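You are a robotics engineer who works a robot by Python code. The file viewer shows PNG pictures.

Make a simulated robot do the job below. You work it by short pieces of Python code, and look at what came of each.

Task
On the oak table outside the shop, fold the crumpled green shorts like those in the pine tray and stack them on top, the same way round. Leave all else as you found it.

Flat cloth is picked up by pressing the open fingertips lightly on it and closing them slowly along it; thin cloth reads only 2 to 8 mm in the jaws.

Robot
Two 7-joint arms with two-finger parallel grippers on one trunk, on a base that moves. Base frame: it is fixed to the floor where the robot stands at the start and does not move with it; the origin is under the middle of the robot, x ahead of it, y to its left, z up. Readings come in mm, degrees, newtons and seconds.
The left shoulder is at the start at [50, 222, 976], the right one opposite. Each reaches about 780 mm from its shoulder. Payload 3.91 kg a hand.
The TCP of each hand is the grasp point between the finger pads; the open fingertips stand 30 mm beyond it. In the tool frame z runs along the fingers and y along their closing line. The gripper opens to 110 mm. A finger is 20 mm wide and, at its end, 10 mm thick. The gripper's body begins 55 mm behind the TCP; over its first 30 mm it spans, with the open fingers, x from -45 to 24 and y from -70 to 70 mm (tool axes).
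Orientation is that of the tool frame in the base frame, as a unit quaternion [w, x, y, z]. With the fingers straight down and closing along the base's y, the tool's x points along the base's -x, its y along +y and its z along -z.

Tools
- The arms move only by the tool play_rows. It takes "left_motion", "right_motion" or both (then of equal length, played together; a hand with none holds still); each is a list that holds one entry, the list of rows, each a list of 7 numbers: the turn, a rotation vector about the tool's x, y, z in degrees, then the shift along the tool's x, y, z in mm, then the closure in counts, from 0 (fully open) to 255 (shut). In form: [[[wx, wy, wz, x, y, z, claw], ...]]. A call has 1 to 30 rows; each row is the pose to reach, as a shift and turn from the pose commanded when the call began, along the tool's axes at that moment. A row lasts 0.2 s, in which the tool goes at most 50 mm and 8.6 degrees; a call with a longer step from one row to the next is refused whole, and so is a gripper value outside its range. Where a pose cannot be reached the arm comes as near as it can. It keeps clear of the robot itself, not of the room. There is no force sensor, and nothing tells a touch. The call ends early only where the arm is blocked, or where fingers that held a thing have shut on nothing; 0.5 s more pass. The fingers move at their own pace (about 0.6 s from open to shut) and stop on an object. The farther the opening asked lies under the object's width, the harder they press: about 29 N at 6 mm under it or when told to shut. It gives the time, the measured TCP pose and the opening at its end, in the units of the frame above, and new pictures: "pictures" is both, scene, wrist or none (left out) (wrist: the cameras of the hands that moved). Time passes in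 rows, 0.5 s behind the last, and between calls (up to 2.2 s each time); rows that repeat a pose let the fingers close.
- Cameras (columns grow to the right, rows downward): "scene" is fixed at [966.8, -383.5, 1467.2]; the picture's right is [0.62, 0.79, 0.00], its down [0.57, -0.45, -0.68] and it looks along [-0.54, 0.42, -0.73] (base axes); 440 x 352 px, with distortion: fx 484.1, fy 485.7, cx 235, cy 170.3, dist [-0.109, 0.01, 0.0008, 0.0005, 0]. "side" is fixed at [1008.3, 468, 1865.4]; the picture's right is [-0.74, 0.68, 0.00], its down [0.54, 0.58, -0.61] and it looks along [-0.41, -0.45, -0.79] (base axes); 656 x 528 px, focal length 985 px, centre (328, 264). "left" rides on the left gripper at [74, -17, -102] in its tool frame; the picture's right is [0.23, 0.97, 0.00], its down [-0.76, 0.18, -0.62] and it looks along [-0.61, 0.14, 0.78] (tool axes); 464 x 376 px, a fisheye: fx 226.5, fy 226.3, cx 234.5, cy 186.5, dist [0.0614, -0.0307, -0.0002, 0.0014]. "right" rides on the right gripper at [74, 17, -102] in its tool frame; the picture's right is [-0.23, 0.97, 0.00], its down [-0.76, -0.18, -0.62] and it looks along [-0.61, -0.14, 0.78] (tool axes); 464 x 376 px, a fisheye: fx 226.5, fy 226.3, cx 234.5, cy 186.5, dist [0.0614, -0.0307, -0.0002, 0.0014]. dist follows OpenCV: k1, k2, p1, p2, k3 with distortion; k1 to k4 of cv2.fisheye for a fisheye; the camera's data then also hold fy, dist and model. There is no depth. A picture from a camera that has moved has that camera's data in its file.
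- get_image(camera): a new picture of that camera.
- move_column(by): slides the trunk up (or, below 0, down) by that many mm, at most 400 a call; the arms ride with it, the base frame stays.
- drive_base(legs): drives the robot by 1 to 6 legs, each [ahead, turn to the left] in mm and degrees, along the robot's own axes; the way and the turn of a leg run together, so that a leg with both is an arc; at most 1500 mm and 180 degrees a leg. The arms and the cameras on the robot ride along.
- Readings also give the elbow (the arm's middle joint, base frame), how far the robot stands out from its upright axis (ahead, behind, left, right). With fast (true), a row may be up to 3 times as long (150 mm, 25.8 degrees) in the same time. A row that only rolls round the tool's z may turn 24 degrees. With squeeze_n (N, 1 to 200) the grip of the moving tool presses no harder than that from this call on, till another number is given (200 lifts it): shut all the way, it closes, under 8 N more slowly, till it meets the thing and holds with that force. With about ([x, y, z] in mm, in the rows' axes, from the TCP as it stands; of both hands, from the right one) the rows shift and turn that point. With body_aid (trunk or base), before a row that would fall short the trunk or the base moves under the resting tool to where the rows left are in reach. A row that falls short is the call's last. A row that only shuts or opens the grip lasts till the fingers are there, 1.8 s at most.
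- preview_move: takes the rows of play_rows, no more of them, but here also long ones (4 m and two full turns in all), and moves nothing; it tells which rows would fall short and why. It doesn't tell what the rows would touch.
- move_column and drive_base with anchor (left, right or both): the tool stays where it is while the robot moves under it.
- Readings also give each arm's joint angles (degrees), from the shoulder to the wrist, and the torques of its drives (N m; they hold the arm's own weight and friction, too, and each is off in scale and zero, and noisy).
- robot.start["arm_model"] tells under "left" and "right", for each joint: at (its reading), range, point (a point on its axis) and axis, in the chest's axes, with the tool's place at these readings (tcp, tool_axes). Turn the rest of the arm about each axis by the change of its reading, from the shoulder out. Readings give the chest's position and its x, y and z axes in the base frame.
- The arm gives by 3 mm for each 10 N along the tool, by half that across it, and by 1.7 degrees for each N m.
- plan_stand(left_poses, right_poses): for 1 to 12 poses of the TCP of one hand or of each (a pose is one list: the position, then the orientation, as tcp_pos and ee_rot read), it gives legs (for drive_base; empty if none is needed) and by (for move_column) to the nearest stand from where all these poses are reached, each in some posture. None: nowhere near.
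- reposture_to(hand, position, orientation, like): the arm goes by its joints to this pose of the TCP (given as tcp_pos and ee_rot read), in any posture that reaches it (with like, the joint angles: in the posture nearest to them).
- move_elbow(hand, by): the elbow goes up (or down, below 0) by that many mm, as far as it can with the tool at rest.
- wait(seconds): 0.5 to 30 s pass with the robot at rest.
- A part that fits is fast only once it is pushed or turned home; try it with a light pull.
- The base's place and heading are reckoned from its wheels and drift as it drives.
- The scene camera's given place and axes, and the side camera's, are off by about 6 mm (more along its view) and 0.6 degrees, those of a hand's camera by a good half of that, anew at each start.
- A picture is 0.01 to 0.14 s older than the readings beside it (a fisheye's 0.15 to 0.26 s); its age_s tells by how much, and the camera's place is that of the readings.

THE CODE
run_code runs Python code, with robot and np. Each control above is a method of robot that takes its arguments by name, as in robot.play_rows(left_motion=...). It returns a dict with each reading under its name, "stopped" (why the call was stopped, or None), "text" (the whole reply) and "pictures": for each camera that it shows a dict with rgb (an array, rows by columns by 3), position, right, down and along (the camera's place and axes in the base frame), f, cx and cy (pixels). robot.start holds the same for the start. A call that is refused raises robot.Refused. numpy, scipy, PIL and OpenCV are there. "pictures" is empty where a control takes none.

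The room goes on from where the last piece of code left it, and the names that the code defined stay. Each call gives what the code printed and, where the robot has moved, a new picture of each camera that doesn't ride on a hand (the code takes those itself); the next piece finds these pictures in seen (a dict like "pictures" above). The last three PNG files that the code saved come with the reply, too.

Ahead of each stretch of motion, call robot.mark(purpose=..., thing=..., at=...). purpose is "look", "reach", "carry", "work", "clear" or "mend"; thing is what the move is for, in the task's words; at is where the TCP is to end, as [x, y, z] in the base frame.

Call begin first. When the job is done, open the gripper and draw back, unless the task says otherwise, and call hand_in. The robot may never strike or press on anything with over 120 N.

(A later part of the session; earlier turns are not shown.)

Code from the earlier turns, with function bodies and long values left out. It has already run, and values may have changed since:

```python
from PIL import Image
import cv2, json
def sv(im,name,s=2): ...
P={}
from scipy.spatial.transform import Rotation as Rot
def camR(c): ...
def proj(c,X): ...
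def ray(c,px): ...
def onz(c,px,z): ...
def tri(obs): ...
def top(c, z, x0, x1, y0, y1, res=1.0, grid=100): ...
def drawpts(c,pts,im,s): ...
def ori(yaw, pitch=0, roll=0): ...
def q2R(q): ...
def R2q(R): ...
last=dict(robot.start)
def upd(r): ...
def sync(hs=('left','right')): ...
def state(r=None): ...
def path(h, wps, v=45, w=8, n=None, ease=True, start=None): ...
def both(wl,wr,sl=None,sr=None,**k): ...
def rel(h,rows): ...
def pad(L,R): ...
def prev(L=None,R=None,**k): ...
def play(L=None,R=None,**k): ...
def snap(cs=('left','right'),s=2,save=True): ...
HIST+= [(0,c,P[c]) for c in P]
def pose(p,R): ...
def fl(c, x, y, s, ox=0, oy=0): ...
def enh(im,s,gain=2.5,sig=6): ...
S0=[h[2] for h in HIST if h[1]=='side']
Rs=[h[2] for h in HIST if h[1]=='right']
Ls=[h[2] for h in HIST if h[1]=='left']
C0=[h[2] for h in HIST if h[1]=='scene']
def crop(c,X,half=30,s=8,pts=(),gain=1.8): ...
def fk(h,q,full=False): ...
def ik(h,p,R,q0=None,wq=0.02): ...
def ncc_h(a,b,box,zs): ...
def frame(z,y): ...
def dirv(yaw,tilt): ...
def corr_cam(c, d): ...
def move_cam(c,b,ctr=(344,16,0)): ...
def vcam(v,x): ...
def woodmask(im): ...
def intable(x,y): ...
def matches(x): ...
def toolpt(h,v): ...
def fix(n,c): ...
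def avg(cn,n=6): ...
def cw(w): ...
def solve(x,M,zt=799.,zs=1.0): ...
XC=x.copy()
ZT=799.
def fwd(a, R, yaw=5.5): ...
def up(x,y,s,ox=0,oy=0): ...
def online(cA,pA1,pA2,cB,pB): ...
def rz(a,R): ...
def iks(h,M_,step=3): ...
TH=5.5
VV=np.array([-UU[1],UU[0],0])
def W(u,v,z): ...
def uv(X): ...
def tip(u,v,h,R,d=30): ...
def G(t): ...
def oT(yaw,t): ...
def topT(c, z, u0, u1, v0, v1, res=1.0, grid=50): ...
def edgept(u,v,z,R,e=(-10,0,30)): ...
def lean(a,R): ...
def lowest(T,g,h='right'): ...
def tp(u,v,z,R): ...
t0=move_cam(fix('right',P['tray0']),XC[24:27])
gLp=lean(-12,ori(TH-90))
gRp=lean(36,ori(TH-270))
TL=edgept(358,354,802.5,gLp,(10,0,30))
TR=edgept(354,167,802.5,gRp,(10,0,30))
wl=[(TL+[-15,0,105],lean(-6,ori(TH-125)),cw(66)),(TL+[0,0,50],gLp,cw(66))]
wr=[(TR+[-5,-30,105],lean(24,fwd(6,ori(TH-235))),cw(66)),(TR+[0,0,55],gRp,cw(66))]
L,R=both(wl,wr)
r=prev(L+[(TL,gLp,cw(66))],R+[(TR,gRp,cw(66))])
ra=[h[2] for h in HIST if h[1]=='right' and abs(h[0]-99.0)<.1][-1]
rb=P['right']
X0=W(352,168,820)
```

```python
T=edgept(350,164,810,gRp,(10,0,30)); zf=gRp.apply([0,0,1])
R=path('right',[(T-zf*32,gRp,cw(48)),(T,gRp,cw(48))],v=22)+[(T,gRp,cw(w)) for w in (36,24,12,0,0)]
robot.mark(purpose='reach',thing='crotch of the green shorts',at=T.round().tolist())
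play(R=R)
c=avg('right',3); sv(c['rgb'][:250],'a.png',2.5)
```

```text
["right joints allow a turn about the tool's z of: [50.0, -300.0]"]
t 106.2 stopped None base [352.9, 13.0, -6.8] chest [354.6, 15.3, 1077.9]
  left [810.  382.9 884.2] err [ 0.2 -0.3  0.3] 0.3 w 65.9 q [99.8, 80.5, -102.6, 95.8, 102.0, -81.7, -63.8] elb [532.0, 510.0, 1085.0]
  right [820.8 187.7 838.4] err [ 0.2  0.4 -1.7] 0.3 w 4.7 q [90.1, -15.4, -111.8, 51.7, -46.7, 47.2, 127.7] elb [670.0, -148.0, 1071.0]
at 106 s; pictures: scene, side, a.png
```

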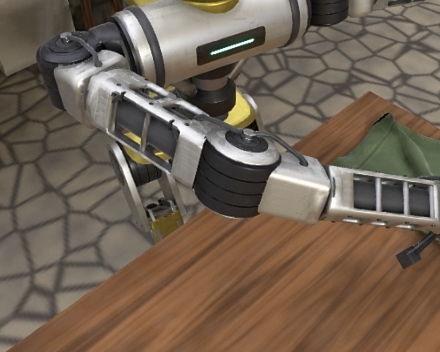

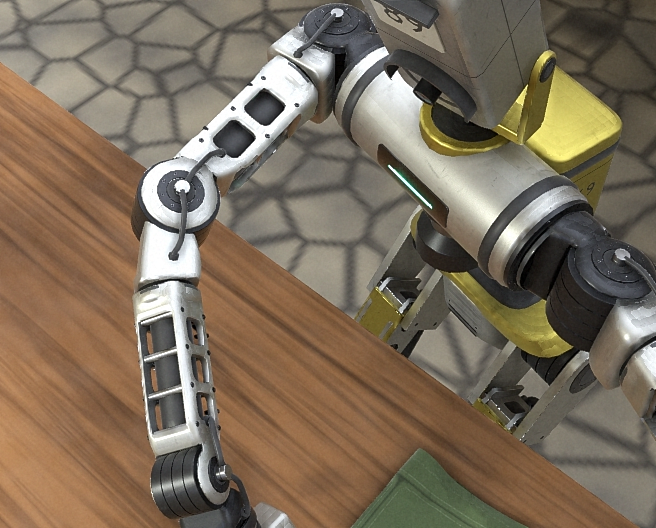

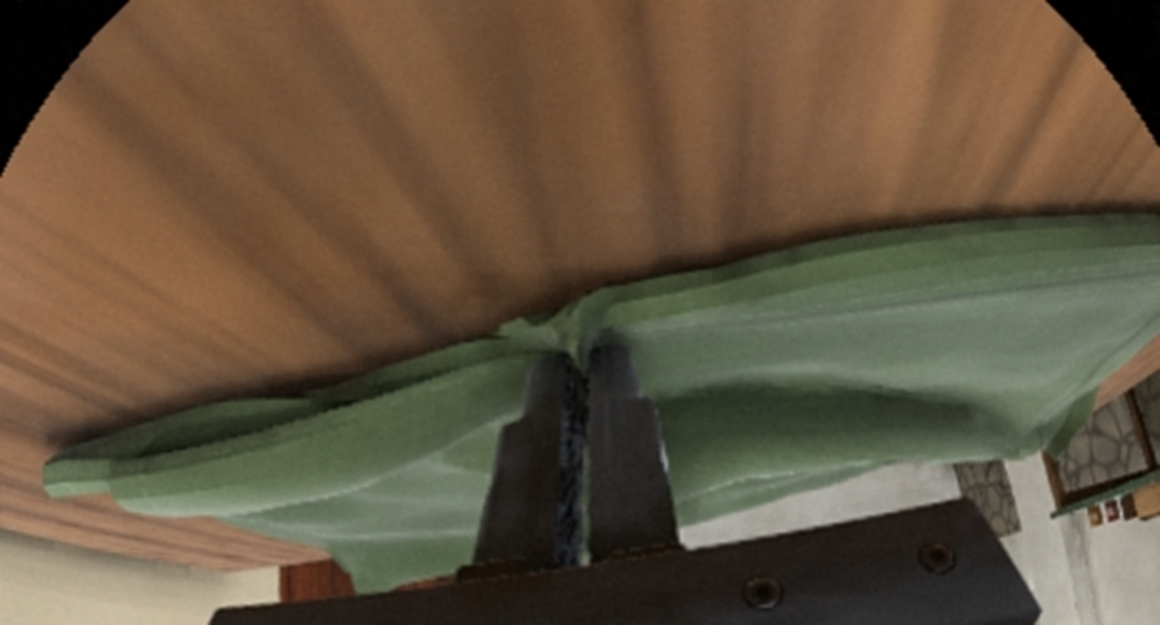

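```python
T2=edgept(368,112,815,gRp,(10,0,30))
robot.mark(purpose='mend',thing='crotch of the green shorts: draw the ridge flat',at=T2.round().tolist())
play(R=path('right',[((T+T2)/2+[0,0,7],),(T2,)],v=16))
for c in ('left','right','scene','side'): avg(c,3)
Image.fromarray(np.hstack([cv2.resize(P[c]['rgb'][:250],None,fx=1.7,fy=1.7,interpolation=cv2.INTER_CUBIC) for c in ('left','right')])).save('a.png')
Image.fromarray(np.hstack([topT(P[c],ZT+14,40,600,60,440,res=.75) for c in ('left','scene','side')])).save('b.png')
```

```text
["right joints allow a turn about the tool's z of: [70.0, -300.0]"]
t 107.8 stopped None base [352.9, 13.0, -6.8] chest [354.6, 15.4, 1077.9]
  left [810.  383.  884.1] err [ 0.2 -0.2  0.2] 0.3 w 65.9 q [99.8, 80.5, -102.6, 95.8, 102.0, -81.7, -63.8] elb [532.0, 510.0, 1085.0]
  right [843.  137.7 843.2] err [-0.5  0.4 -1.9] 0.4 w 4.7 q [90.6, -8.0, -110.7, 54.7, -46.0, 49.6, 123.2] elb [675.0, -186.0, 1074.0]
at 108 s; pictures: scene, side, a.png, b.png
```

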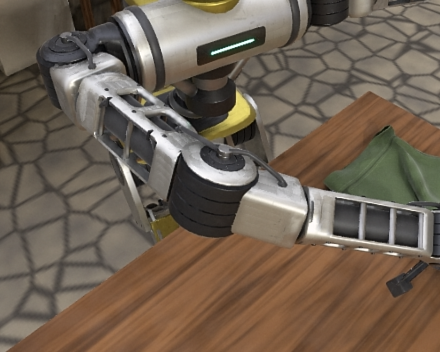

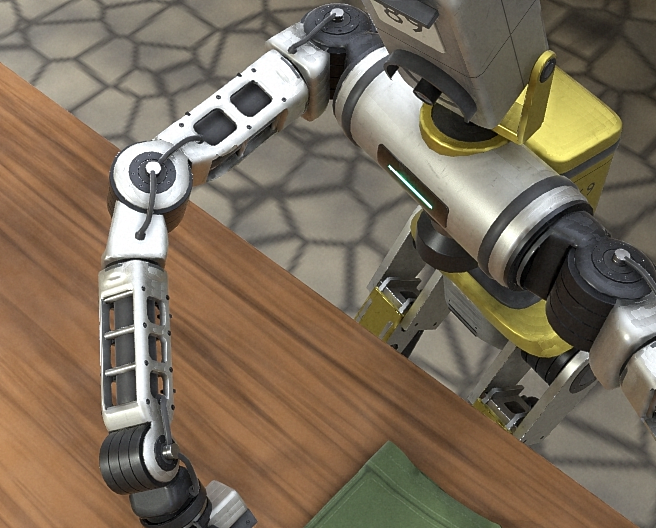

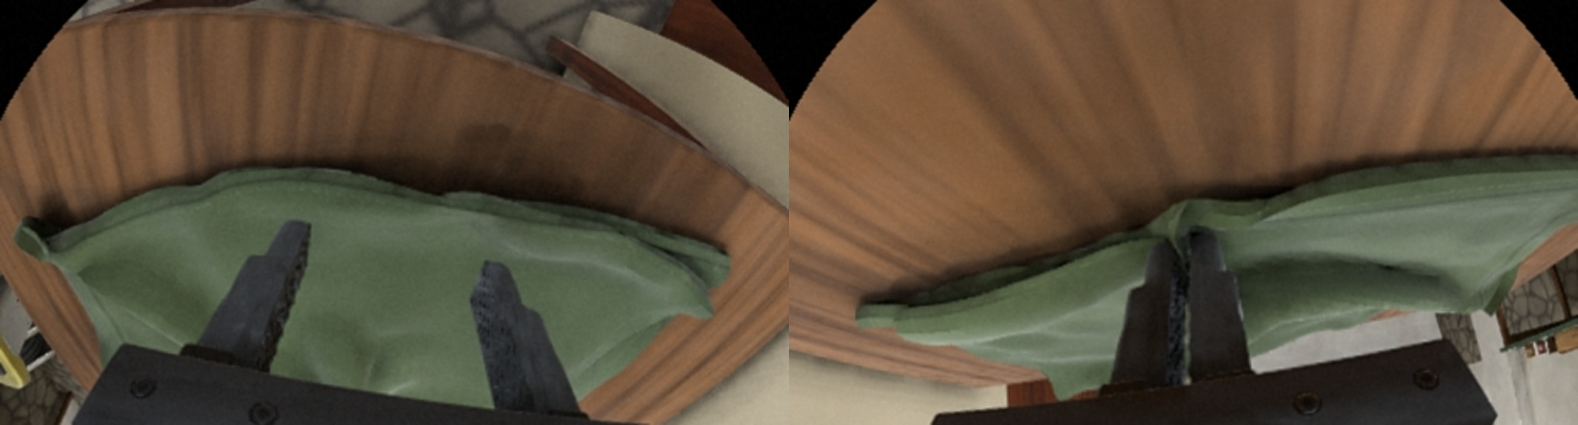

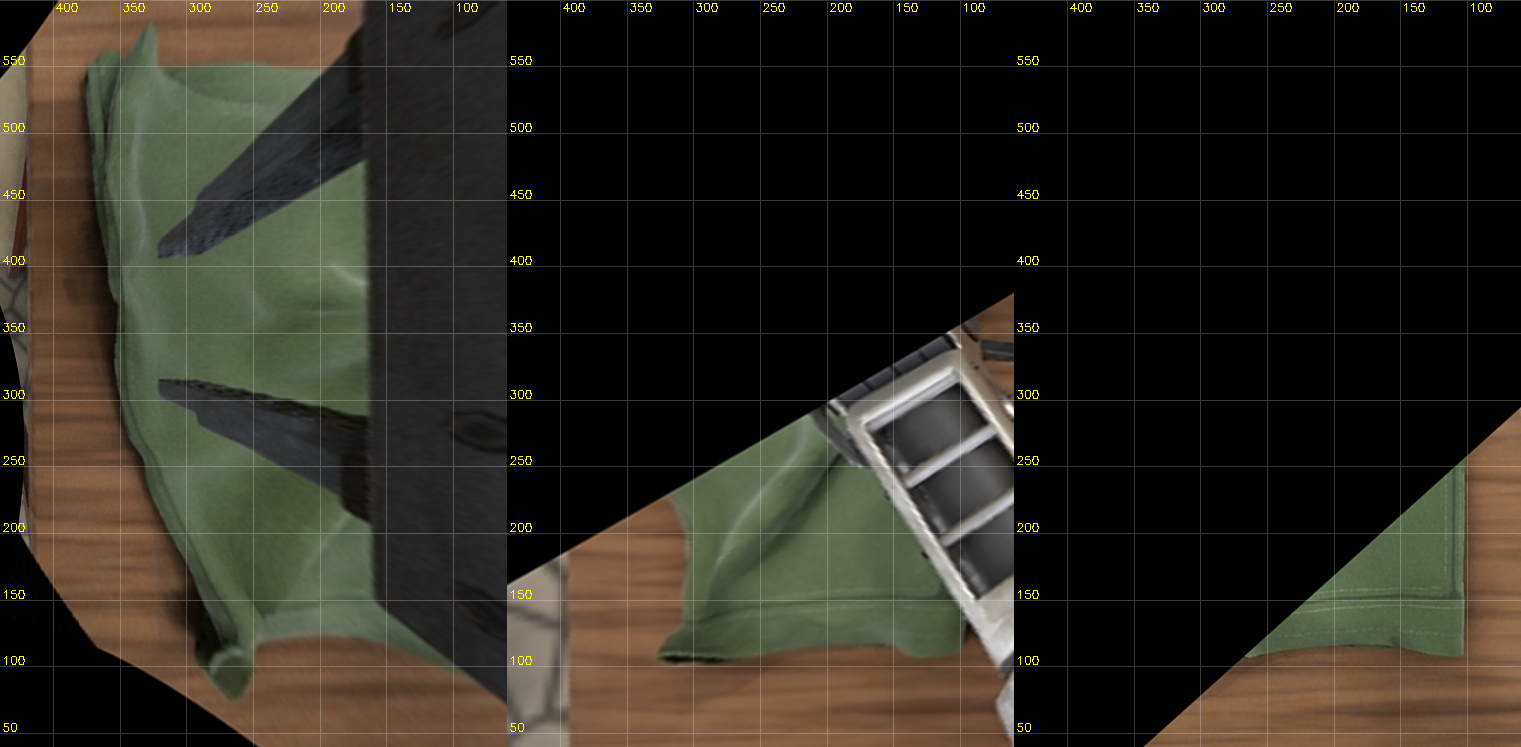

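```python
TL=edgept(365,335,802.5,gLp,(10,0,30))
robot.mark(purpose='reach',thing='green shorts at the line of the cross fold',at=TL.round().tolist())
L=path('left',[(TL+[0,0,22],gLp,cw(64)),(TL+[0,0,3],gLp,cw(64))],v=20)+[(TL,gLp,cw(w)) for w in (64,64,56,48,40,32,24,16,8,0,0)]
play(L=L)
for c in ('left','right','scene','side'): avg(c,3)
sv(P['left']['rgb'][:250],'a.png',3)
Image.fromarray(np.hstack([topT(P[c],ZT+14,40,600,60,440,res=.75) for c in ('left','scene','side')])).save('b.png')
```

```text
["left joints allow a turn about the tool's z of: [110.0, -230.0]"]
t 112.5 stopped None base [352.9, 13.0, -6.8] chest [354.1, 14.9, 1077.0]
  left [818.7 363.8 837.7] err [ 0.1 -1.1  3.8] 0.4 w 10.5 q [98.8, 76.7, -110.6, 95.1, 102.0, -71.7, -62.7] elb [550.0, 503.0, 1083.0]
  right [842.8 137.2 843.4] err [-0.7 -0.1 -1.7] 0.4 w 4.7 q [90.8, -8.0, -110.7, 54.7, -46.0, 49.6, 123.3] elb [675.0, -186.0, 1074.0]
at 112 s; pictures: scene, side, a.png, b.png
```

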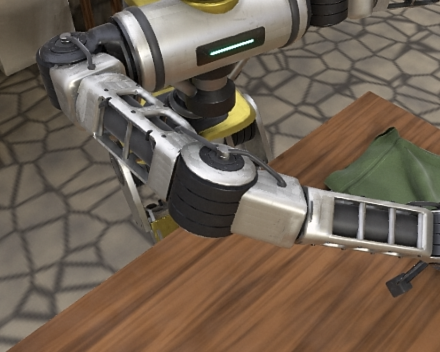

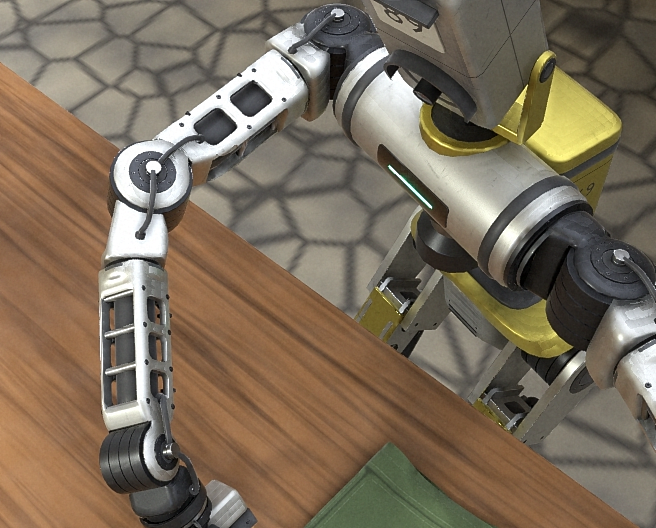

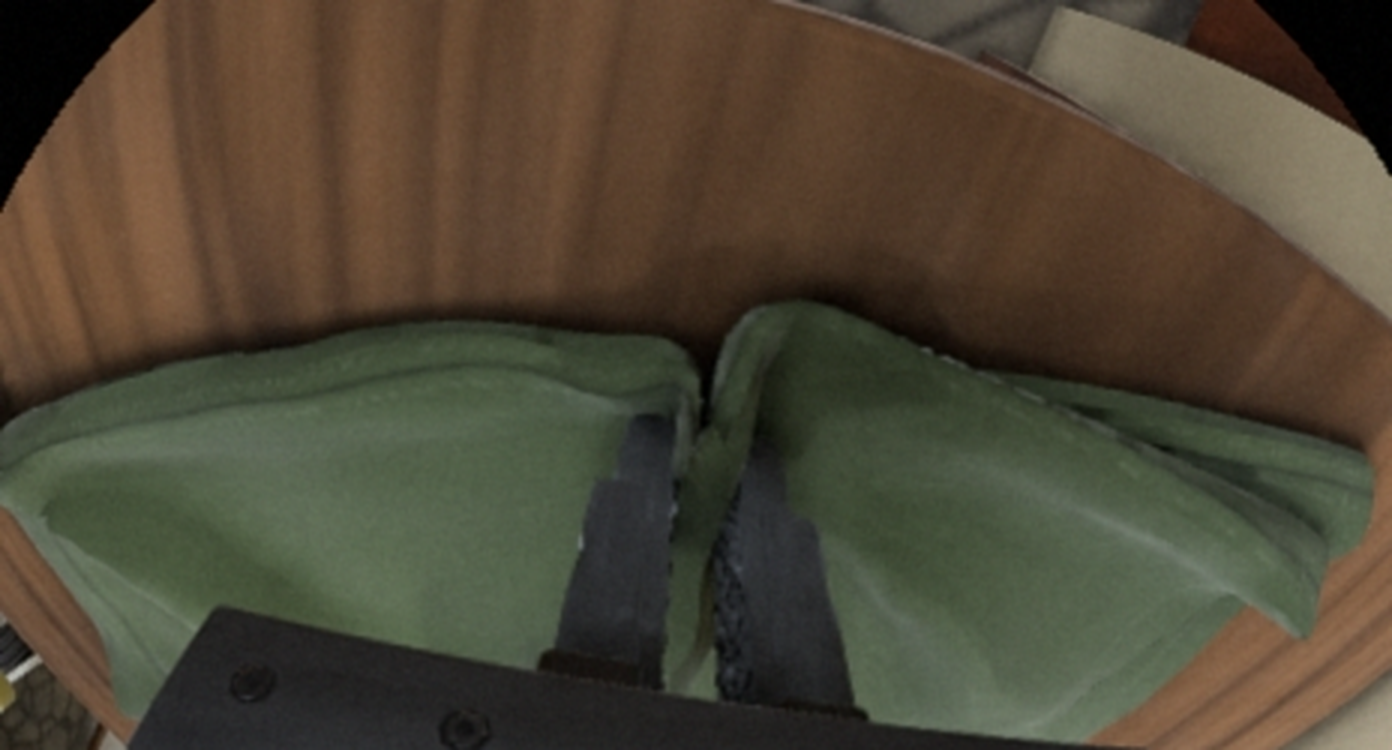

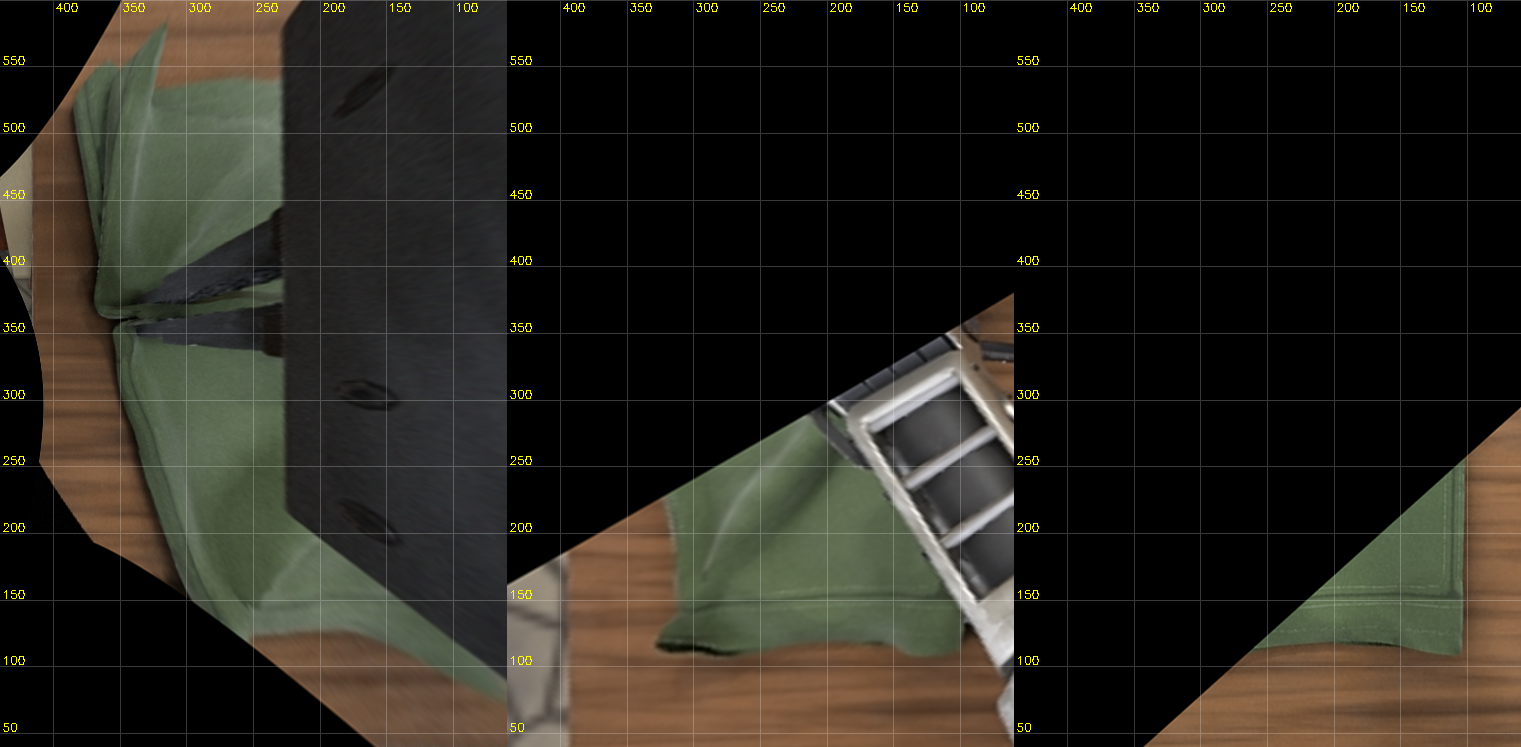

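```python
def pairpose(mid,z,yaw,sep,tilt=0,lL=-12,lR=36):
    # mid: base xy of the middle between the two pinch edges; yaw: base heading the pair faces
    Rz=Rot.from_euler('z',yaw-TH,degrees=True); n=Rz.apply(VV); m=np.array([mid[0],mid[1],z])
    gl=Rz*fwd(tilt,lean(lL,ori(TH-90)),TH); gr=Rz*fwd(tilt,lean(lR,ori(TH-270)),TH)
    return (m+n*sep/2-gl.apply([10,0,30]),gl),(m-n*sep/2-gr.apply([10,0,30]),gr)
hd=np.degrees(np.arctan2(last['chest axes'][0][1],last['chest axes'][0][0])); cp=np.array(last['chest position'])
def RB(f,l): 
    a=np.radians(hd); return cp[:2]+f*np.array([np.cos(a),np.sin(a)])+l*np.array([-np.sin(a),np.cos(a)])
ws=[pairpose(W(366,220,0),850,TH,234),pairpose(W(355,190,0),1010,TH-1,238),pairpose(W(320,60,0),1130,TH-7,240),pairpose(RB(430,-60),1150,hd,240)]
L,R=both([w[0] for w in ws],[w[1] for w in ws],v=36)
r=prev(L,R); iks('left',L,5); iks('right',R,5)
print([int(np.linalg.norm(a[0]+a[1].apply([10,0,30])-b[0]-b[1].apply([10,0,30]))) for a,b in zip(L,R)])
if 'every row is in reach' in r['text']:
    robot.mark(purpose='work',thing='green shorts: lift at the cross fold so both flaps hang',at=L[-1][0].round().tolist())
    play(L,R)
```

```text
preview 18 rows: every row is in reach
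left [819. 366. 851.] [ 100.   77. -110.   95.  102.  -74.  -63.] 0.0
left [ 814.  345. 1021.] [ 118.   73. -100.   93.  109. -100.  -55.] 0.0
left [ 805.  235. 1151.] [ 127.   53.  -93.   85.  121. -109.  -43.] 0.0
left [ 792.   76. 1180.] [ 128.   30.  -91.   78.  127. -103.  -32.] 0.0
left [ 788.   20. 1181.] [ 127.   21.  -90.   73.  128. -102.  -30.] 0.0
right [843. 133. 861.] [  93.   -7. -110.   57.  -46.   50.  124.] 0.0
right [ 834.   99. 1028.] [ 111.    1. -103.   64.  -40.   62.  132.] 0.0
right [ 803.  -14. 1151.] [125.  20. -99.  75. -36.  74. 138.] 0.0
right [ 769. -170. 1178.] [ 130.   43. -101.   83.  -36.   86.  135.] 0.0
right [ 759. -224. 1180.] [ 131.   50. -101.   83.  -37.   91.  132.] 0.0
[228, 237, 241, 242, 241, 240, 242, 243, 244, 243, 242, 242, 241, 241, 241, 240, 240, 240]
["left joints allow a turn about the tool's z of: [150.0, -220.0]", "right joints allow a turn about the tool's z of: [60.0, -320.0]"]
t 116.5 stopped None base [352.9, 13.0, -6.8] chest [354.8, 15.4, 1077.1]
  left [ 787.5   20.  1180.9] err [-0.3 -0.4 -0.5] 0.4 w 9.8 q [127.9, 21.1, -90.7, 73.5, 127.8, -101.1, -29.8] elb [664.0, 291.0, 1252.0]
  right [ 759.5 -223.1 1178. ] err [ 0.7  0.8 -2.1] 0.3 w 4.7 q [131.8, 50.1, -102.1, 83.3, -36.5, 90.2, 131.1] elb [508.0, -444.0, 1211.0]
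at 117 s; pictures: scene, side
```

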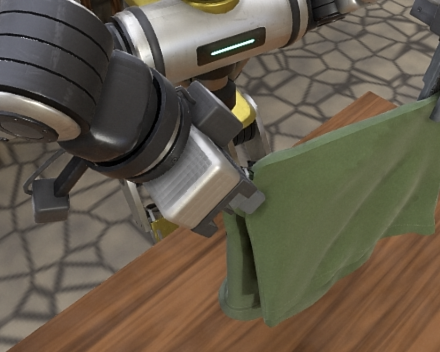

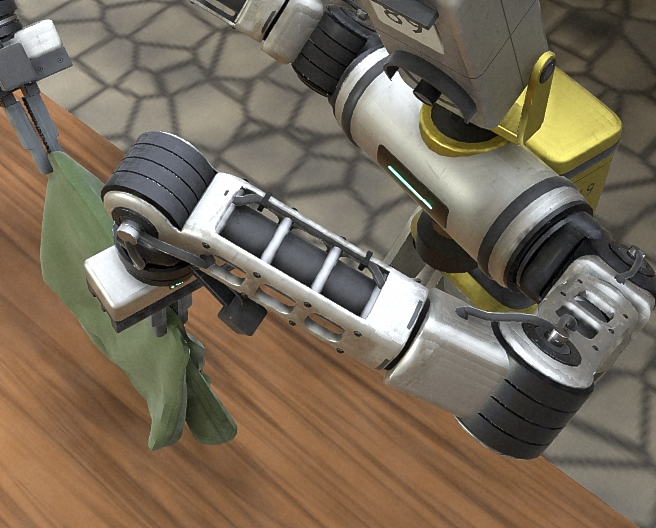

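```python
for c in ('left','right','scene','side'): avg(c,1)
Image.fromarray(np.hstack([cv2.resize(P[c]['rgb'][:250],None,fx=1.7,fy=1.7,interpolation=cv2.INTER_CUBIC) for c in ('left','right')])).save('a.png')
Image.fromarray(enh(P['side']['rgb'][60:480,0:400],3,gain=1.5)).save('b.png'); sv(P['scene']['rgb'],'c.png',2.5)
```

```text
at 120 s; pictures: a.png, b.png, c.png
```

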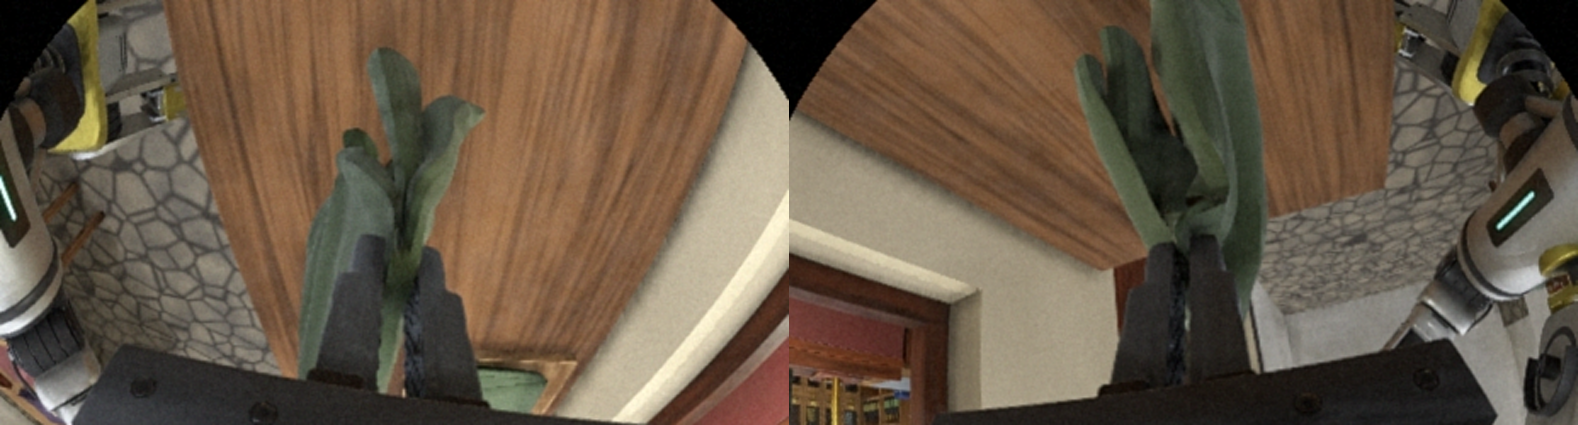

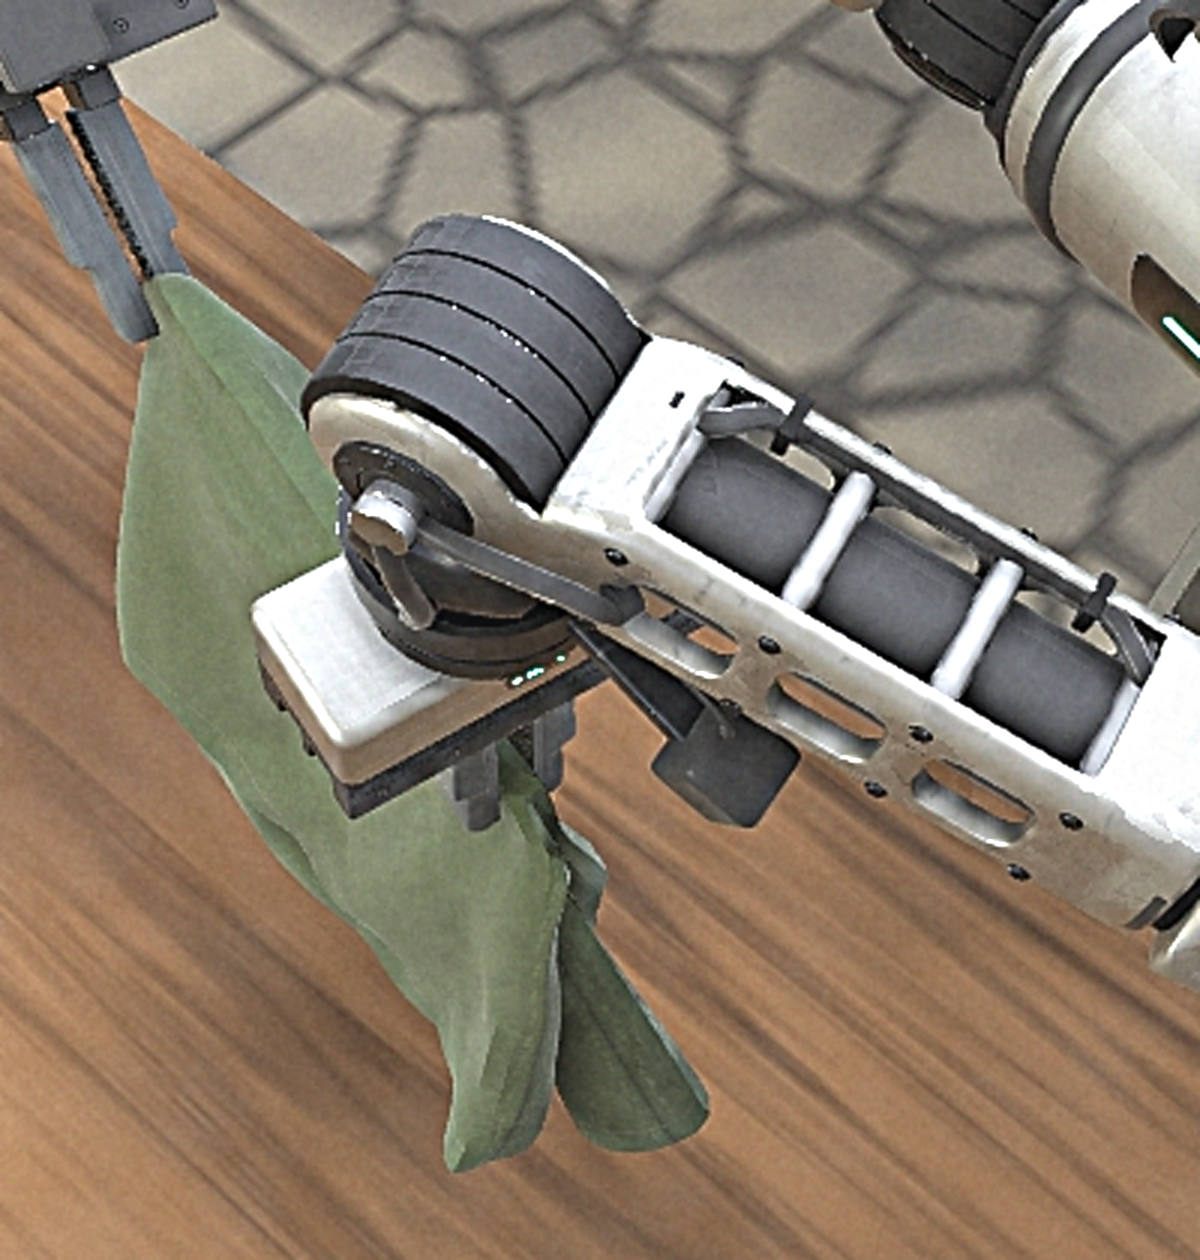

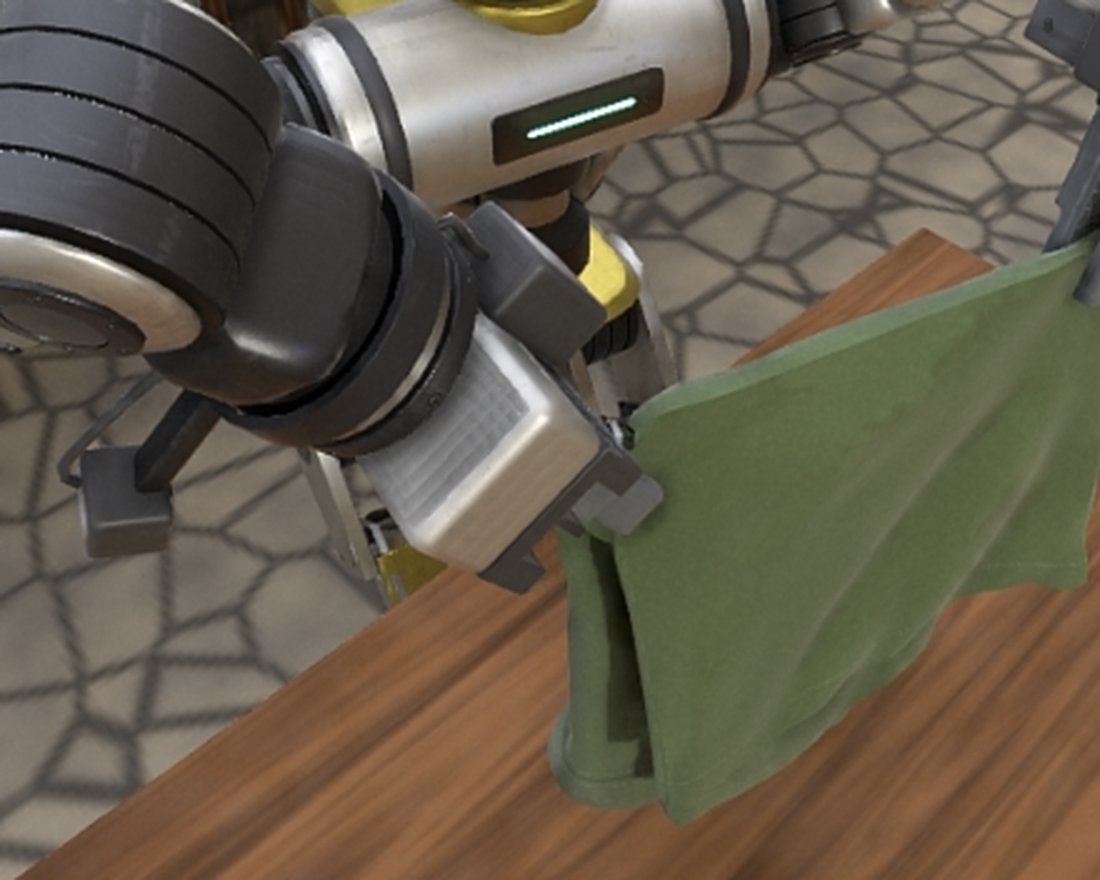

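```python
r0=move_cam(fix('right',Rs[0]),XC[24:27]); l0=move_cam(fix('left',Ls[0]),XC[24:27])
print('right leg foot',uv(onz(r0,(118,136),0)).round(),'left leg foot',uv(onz(r0,(351,62),0)).round(),uv(onz(l0,(270,60),0)).round())
print('right corner',uv(onz(r0,(25,233),ZT)).round(),uv(onz(t0,fl(t0,1018,668,2.5),ZT)).round())
for z in (600,700,750): print(z,'leg top R',uv(onz(r0,(47,221),z)).round(),'L',uv(onz(l0,(318,98),z)).round())
for tilt in (35,45,55):
  for ut in (615,640):
    a,b=pairpose(W(ut,-795,0),850,TH,240,tilt,lR=28)
    r=robot.plan_stand(left_poses=[pose(*a)],right_poses=[pose(*b)])
    s=''
    if r['legs'] is not None:
        x_,y_,h_=cp[0],cp[1],hd
        for d_,t_ in r['legs']:
            m=np.radians(h_+t_/2); k=np.sinc(t_/360); x_+=d_*k*np.cos(m); y_+=d_*k*np.sin(m); h_+=t_
        s=(uv([x_,y_,0]).round(),round(h_-TH))
    print(tilt,ut,r['legs'],r['by'],s)
sv(Rs[0]['rgb'][:260,:160],'a.png',4)
```

```text
right leg foot [  46. -998.    0.] left leg foot [ 41. 359.   0.] [ 34. 354.   0.]
right corner [   -2. -1030.   799.] [   -4. -1054.   799.]
600 leg top R [  102. -1205.   600.] L [ 36. 385. 600.]
700 leg top R [   40. -1014.   700.] L [ 14. 345. 700.]
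750 leg top R [   9. -919.  750.] L [  3. 324. 750.]
35 615 None None 
35 640 None None 
45 615 None None 
45 640 None None 
55 615 None None 
55 640 None None
at 121 s; pictures: scene, side, a.png
```

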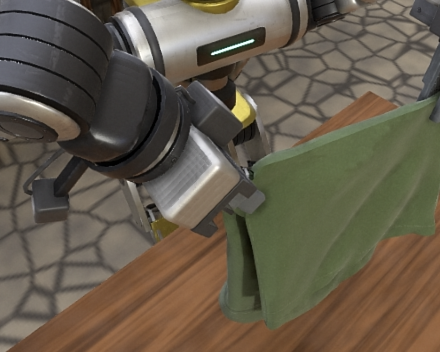

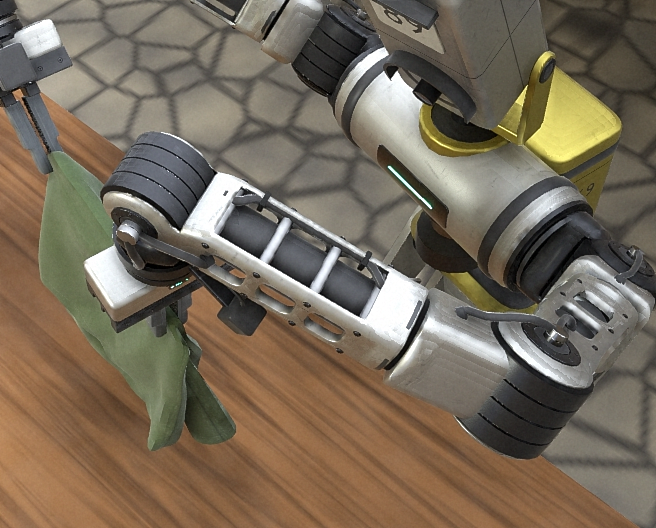

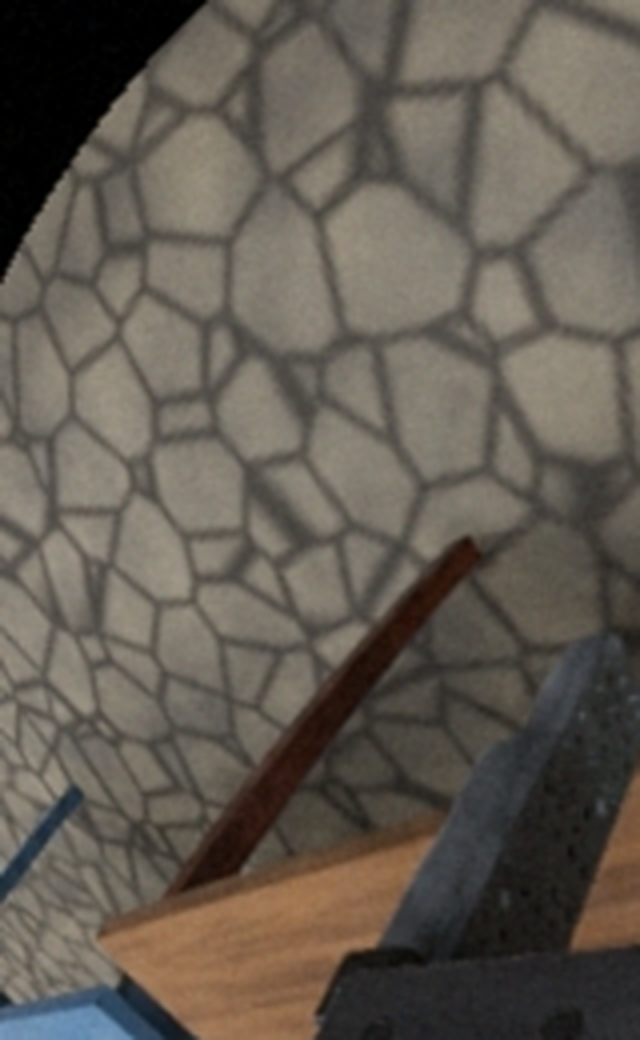

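```python
s0=fix('scene',C0[0]); sd0=fix('side',S0[0])
print('wheel R foot',onz(s0,(320/3,820/3),0).round(),'wheel L',onz(sd0,(1232/2,930/2),30).round(), tri([(s0,(505/3,520/3)),(sd0,(1305/2,760/2))])[0].round())
keep=dict(last)
def setstand(u,v,yaw,z):
    a=np.radians(yaw+TH); last['chest position']=W(u,v,z).tolist(); last['chest axes']=[[np.cos(a),np.sin(a),0],[-np.sin(a),np.cos(a),0],[0,0,1]]
qL=[100,15,-105,40,100,-50,-50]; qR=[100,35,-105,40,-50,50,130]
for st in [(-110,-660,0,1000),(-120,-670,-5,1000),(-135,-700,-4,1000),(-110,-660,-4,1040)]:
    setstand(*st)
    for tilt in (40,46,52,58):
        a,b=pairpose(W(625,-795,0),850,TH,240,tilt,lL=-15,lR=22)
        ql,el=ik('left',*a,qL); qr,er=ik('right',*b,qR)
        print(st,tilt,ql.round(),round(el),qr.round(),round(er))
last.update(keep)
for ut,tilt in ((560,50),(580,55),(600,55),(600,65),(625,65)):
    a,b=pairpose(W(ut,-795,0),850,TH,240,tilt,lL=-15,lR=22)
    r=robot.plan_stand(left_poses=[pose(*a)],right_poses=[pose(*b)]); s=''
    if r['legs'] is not None:
        x_,y_,h_=cp[0],cp[1],hd
        for d_,t_ in r['legs']:
            m=np.radians(h_+t_/2); k=np.sinc(t_/360); x_+=d_*k*np.cos(m); y_+=d_*k*np.sin(m); h_+=t_
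        s=(uv([x_,y_,0]).round(),round(h_-TH))
    print(tilt,ut,r['legs'],r['by'],s)
```

```text
wheel R foot [ -31. -185.    0.] wheel L [-29. 203.  30.] [-133.  164.  199.]
(-110, -660, 0, 1000) 40 [  95.   -6. -106.   27.   98.  -46.  -59.] 0 [  95.   31. -102.   42.  -58.   47.   83.] 0
(-110, -660, 0, 1000) 46 [  97.   -1. -111.   41.   88.  -38.  -45.] 0 [  95.   36. -102.   51.  -62.   38.   85.] 0
(-110, -660, 0, 1000) 52 [  98.    2. -113.   49.   74.  -33.  -31.] 0 [  94.   39. -102.   58.  -66.   29.   86.] 0
(-110, -660, 0, 1000) 58 [  94.    5. -107.   55.   53.  -34.  -19.] 0 [  92.   42. -102.   63.  -70.   21.   88.] 0
(-120, -670, -5, 1000) 40 [  98.    5. -108.   39.   95.  -45.  -53.] 0 [  92.    8. -101.    8.  -49.   56.   67.] 1
(-120, -670, -5, 1000) 46 [  99.    9. -112.   49.   84.  -38.  -40.] 0 [ 92.  20. -99.  33. -56.  42.  76.] 0
(-120, -670, -5, 1000) 52 [  98.   12. -112.   56.   68.  -35.  -27.] 0 [ 91.  26. -99.  43. -61.  33.  78.] 0
(-120, -670, -5, 1000) 58 [  93.   15. -105.   61.   49.  -36.  -18.] 0 [ 89.  29. -97.  50. -65.  25.  79.] 0
(-135, -700, -4, 1000) 40 [  95.    4. -105.   31.   99.  -45.  -63.] 0 [  92.    6. -102.    8.  -49.   53.   70.] 7
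(-135, -700, -4, 1000) 46 [  97.    9. -110.   43.   90.  -37.  -50.] 0 [  92.   15. -100.   26.  -55.   43.   75.] 0
(-135, -700, -4, 1000) 52 [  98.   12. -112.   51.   76.  -32.  -36.] 0 [  91.   21. -100.   39.  -60.   32.   79.] 0
(-135, -700, -4, 1000) 58 [  94.   15. -106.   57.   54.  -32.  -24.] 0 [ 89.  25. -99.  46. -65.  24.  81.] 0
(-110, -660, -4, 1040) 40 [  94.    3. -110.   40.   92.  -41.  -48.] 0 [  89.   20. -100.   29.  -54.   47.   74.] 0
(-110, -660, -4, 1040) 46 [  95.    6. -114.   49.   79.  -35.  -34.] 0 [ 89.  26. -99.  41. -59.  37.  77.] 0
(-110, -660, -4, 1040) 52 [  93.    9. -110.   56.   60.  -34.  -21.] 0 [ 87.  30. -98.  49. -62.  28.  78.] 0
(-110, -660, -4, 1040) 58 [  88.   12. -103.   60.   40.  -36.  -14.] 0 [ 84.  33. -96.  54. -66.  21.  78.] 0
50 560 [[0.0, -77.5], [691.5, 0.0], [0.0, 92.5]] -100.0 (array([-128., -664.,    0.]), 3)
55 580 [[0.0, -77.5], [691.5, 0.0], [0.0, 92.5]] -100.0 (array([-128., -664.,    0.]), 3)
55 600 [[0.0, -77.5], [691.5, 0.0], [0.0, 92.5]] -100.0 (array([-128., -664.,    0.]), 3)
65 600 [[0.0, -77.5], [691.5, 0.0], [0.0, 77.5]] -200.0 (array([-128., -664.,    0.]), -12)
65 625 [[0.0, -77.5], [691.5, 0.0], [0.0, 92.5]] -100.0 (array([-128., -664.,    0.]), 3)
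at 121 s; pictures: scene, side
```

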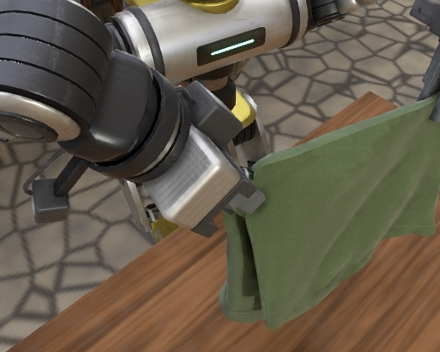

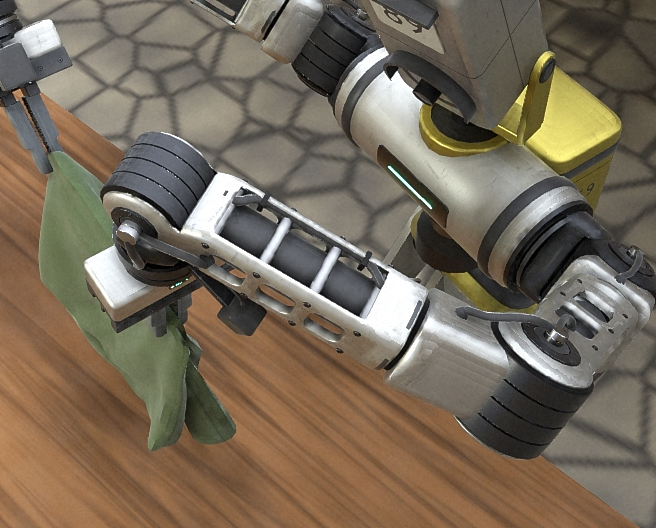

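```python
def sim(legs):
    x_,y_,h_=last['chest position'][0],last['chest position'][1],np.degrees(np.arctan2(last['chest axes'][0][1],last['chest axes'][0][0]))
    for d_,t_ in legs:
        m=np.radians(h_+t_/2); k=np.sinc(t_/360); x_+=d_*k*np.cos(m); y_+=d_*k*np.sin(m); h_+=t_
        print(uv([x_,y_,0]).round(),round(h_-TH,1))
legs=[[-230,0],[0,-76.7],[565,0],[300,87]]; sim(legs)
robot.mark(purpose='carry',thing='folded green shorts to the pine tray',at=W(300,-630,1180).round().tolist())
r=robot.drive_base(legs=legs); upd(r); print(r['stopped'])
def resync():
    # the commanded poses ride along with the base
    sync()
sync(); state(); print(uv(last['chest position']))
```

```text
[-355.   77.    0.] -12.3
[-355.   77.    0.] -89.0
[-345. -488.    0.] -89.0
[-154. -682.    0.] -2.0
None
t 132.8 stopped None base [424.8, -698.2, 2.5] chest [423.8, -697.7, 1077.1]
  left [ 850.7 -626.  1181.2] err [0. 0. 0.] 0.0 w 9.8 q [127.7, 21.0, -90.5, 73.1, 127.9, -101.3, -29.8] elb [687.0, -377.0, 1251.0]
  right [ 859.9 -870.2 1178.5] err [0. 0. 0.] 0.0 w 4.3 q [132.0, 50.2, -102.1, 83.6, -36.8, 90.1, 131.9] elb [646.0, -1128.0, 1212.0]
[-129.78062127 -688.43047604 1077.1       ]
at 133 s; pictures: scene, side
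```

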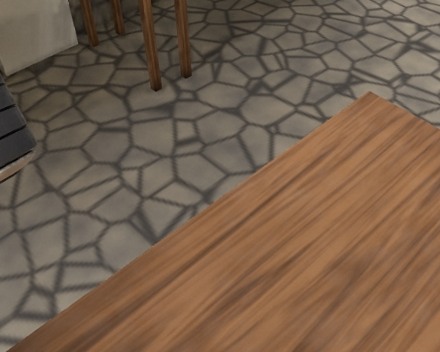

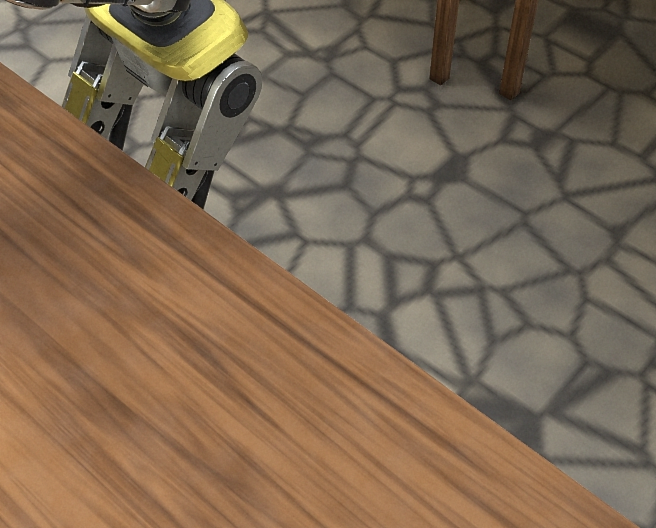

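```python
for c in ('left','right','scene','side'): avg(c,2)
Image.fromarray(np.hstack([cv2.resize(P[c]['rgb'][:260],None,fx=1.7,fy=1.7,interpolation=cv2.INTER_CUBIC) for c in ('left','right')])).save('a.png')
Image.fromarray(np.hstack([topT(P[c],826,-50,760,-1100,-400,res=1) for c in ('left','right')])).save('b.png')
```

```text
at 134 s; pictures: a.png, b.png
```

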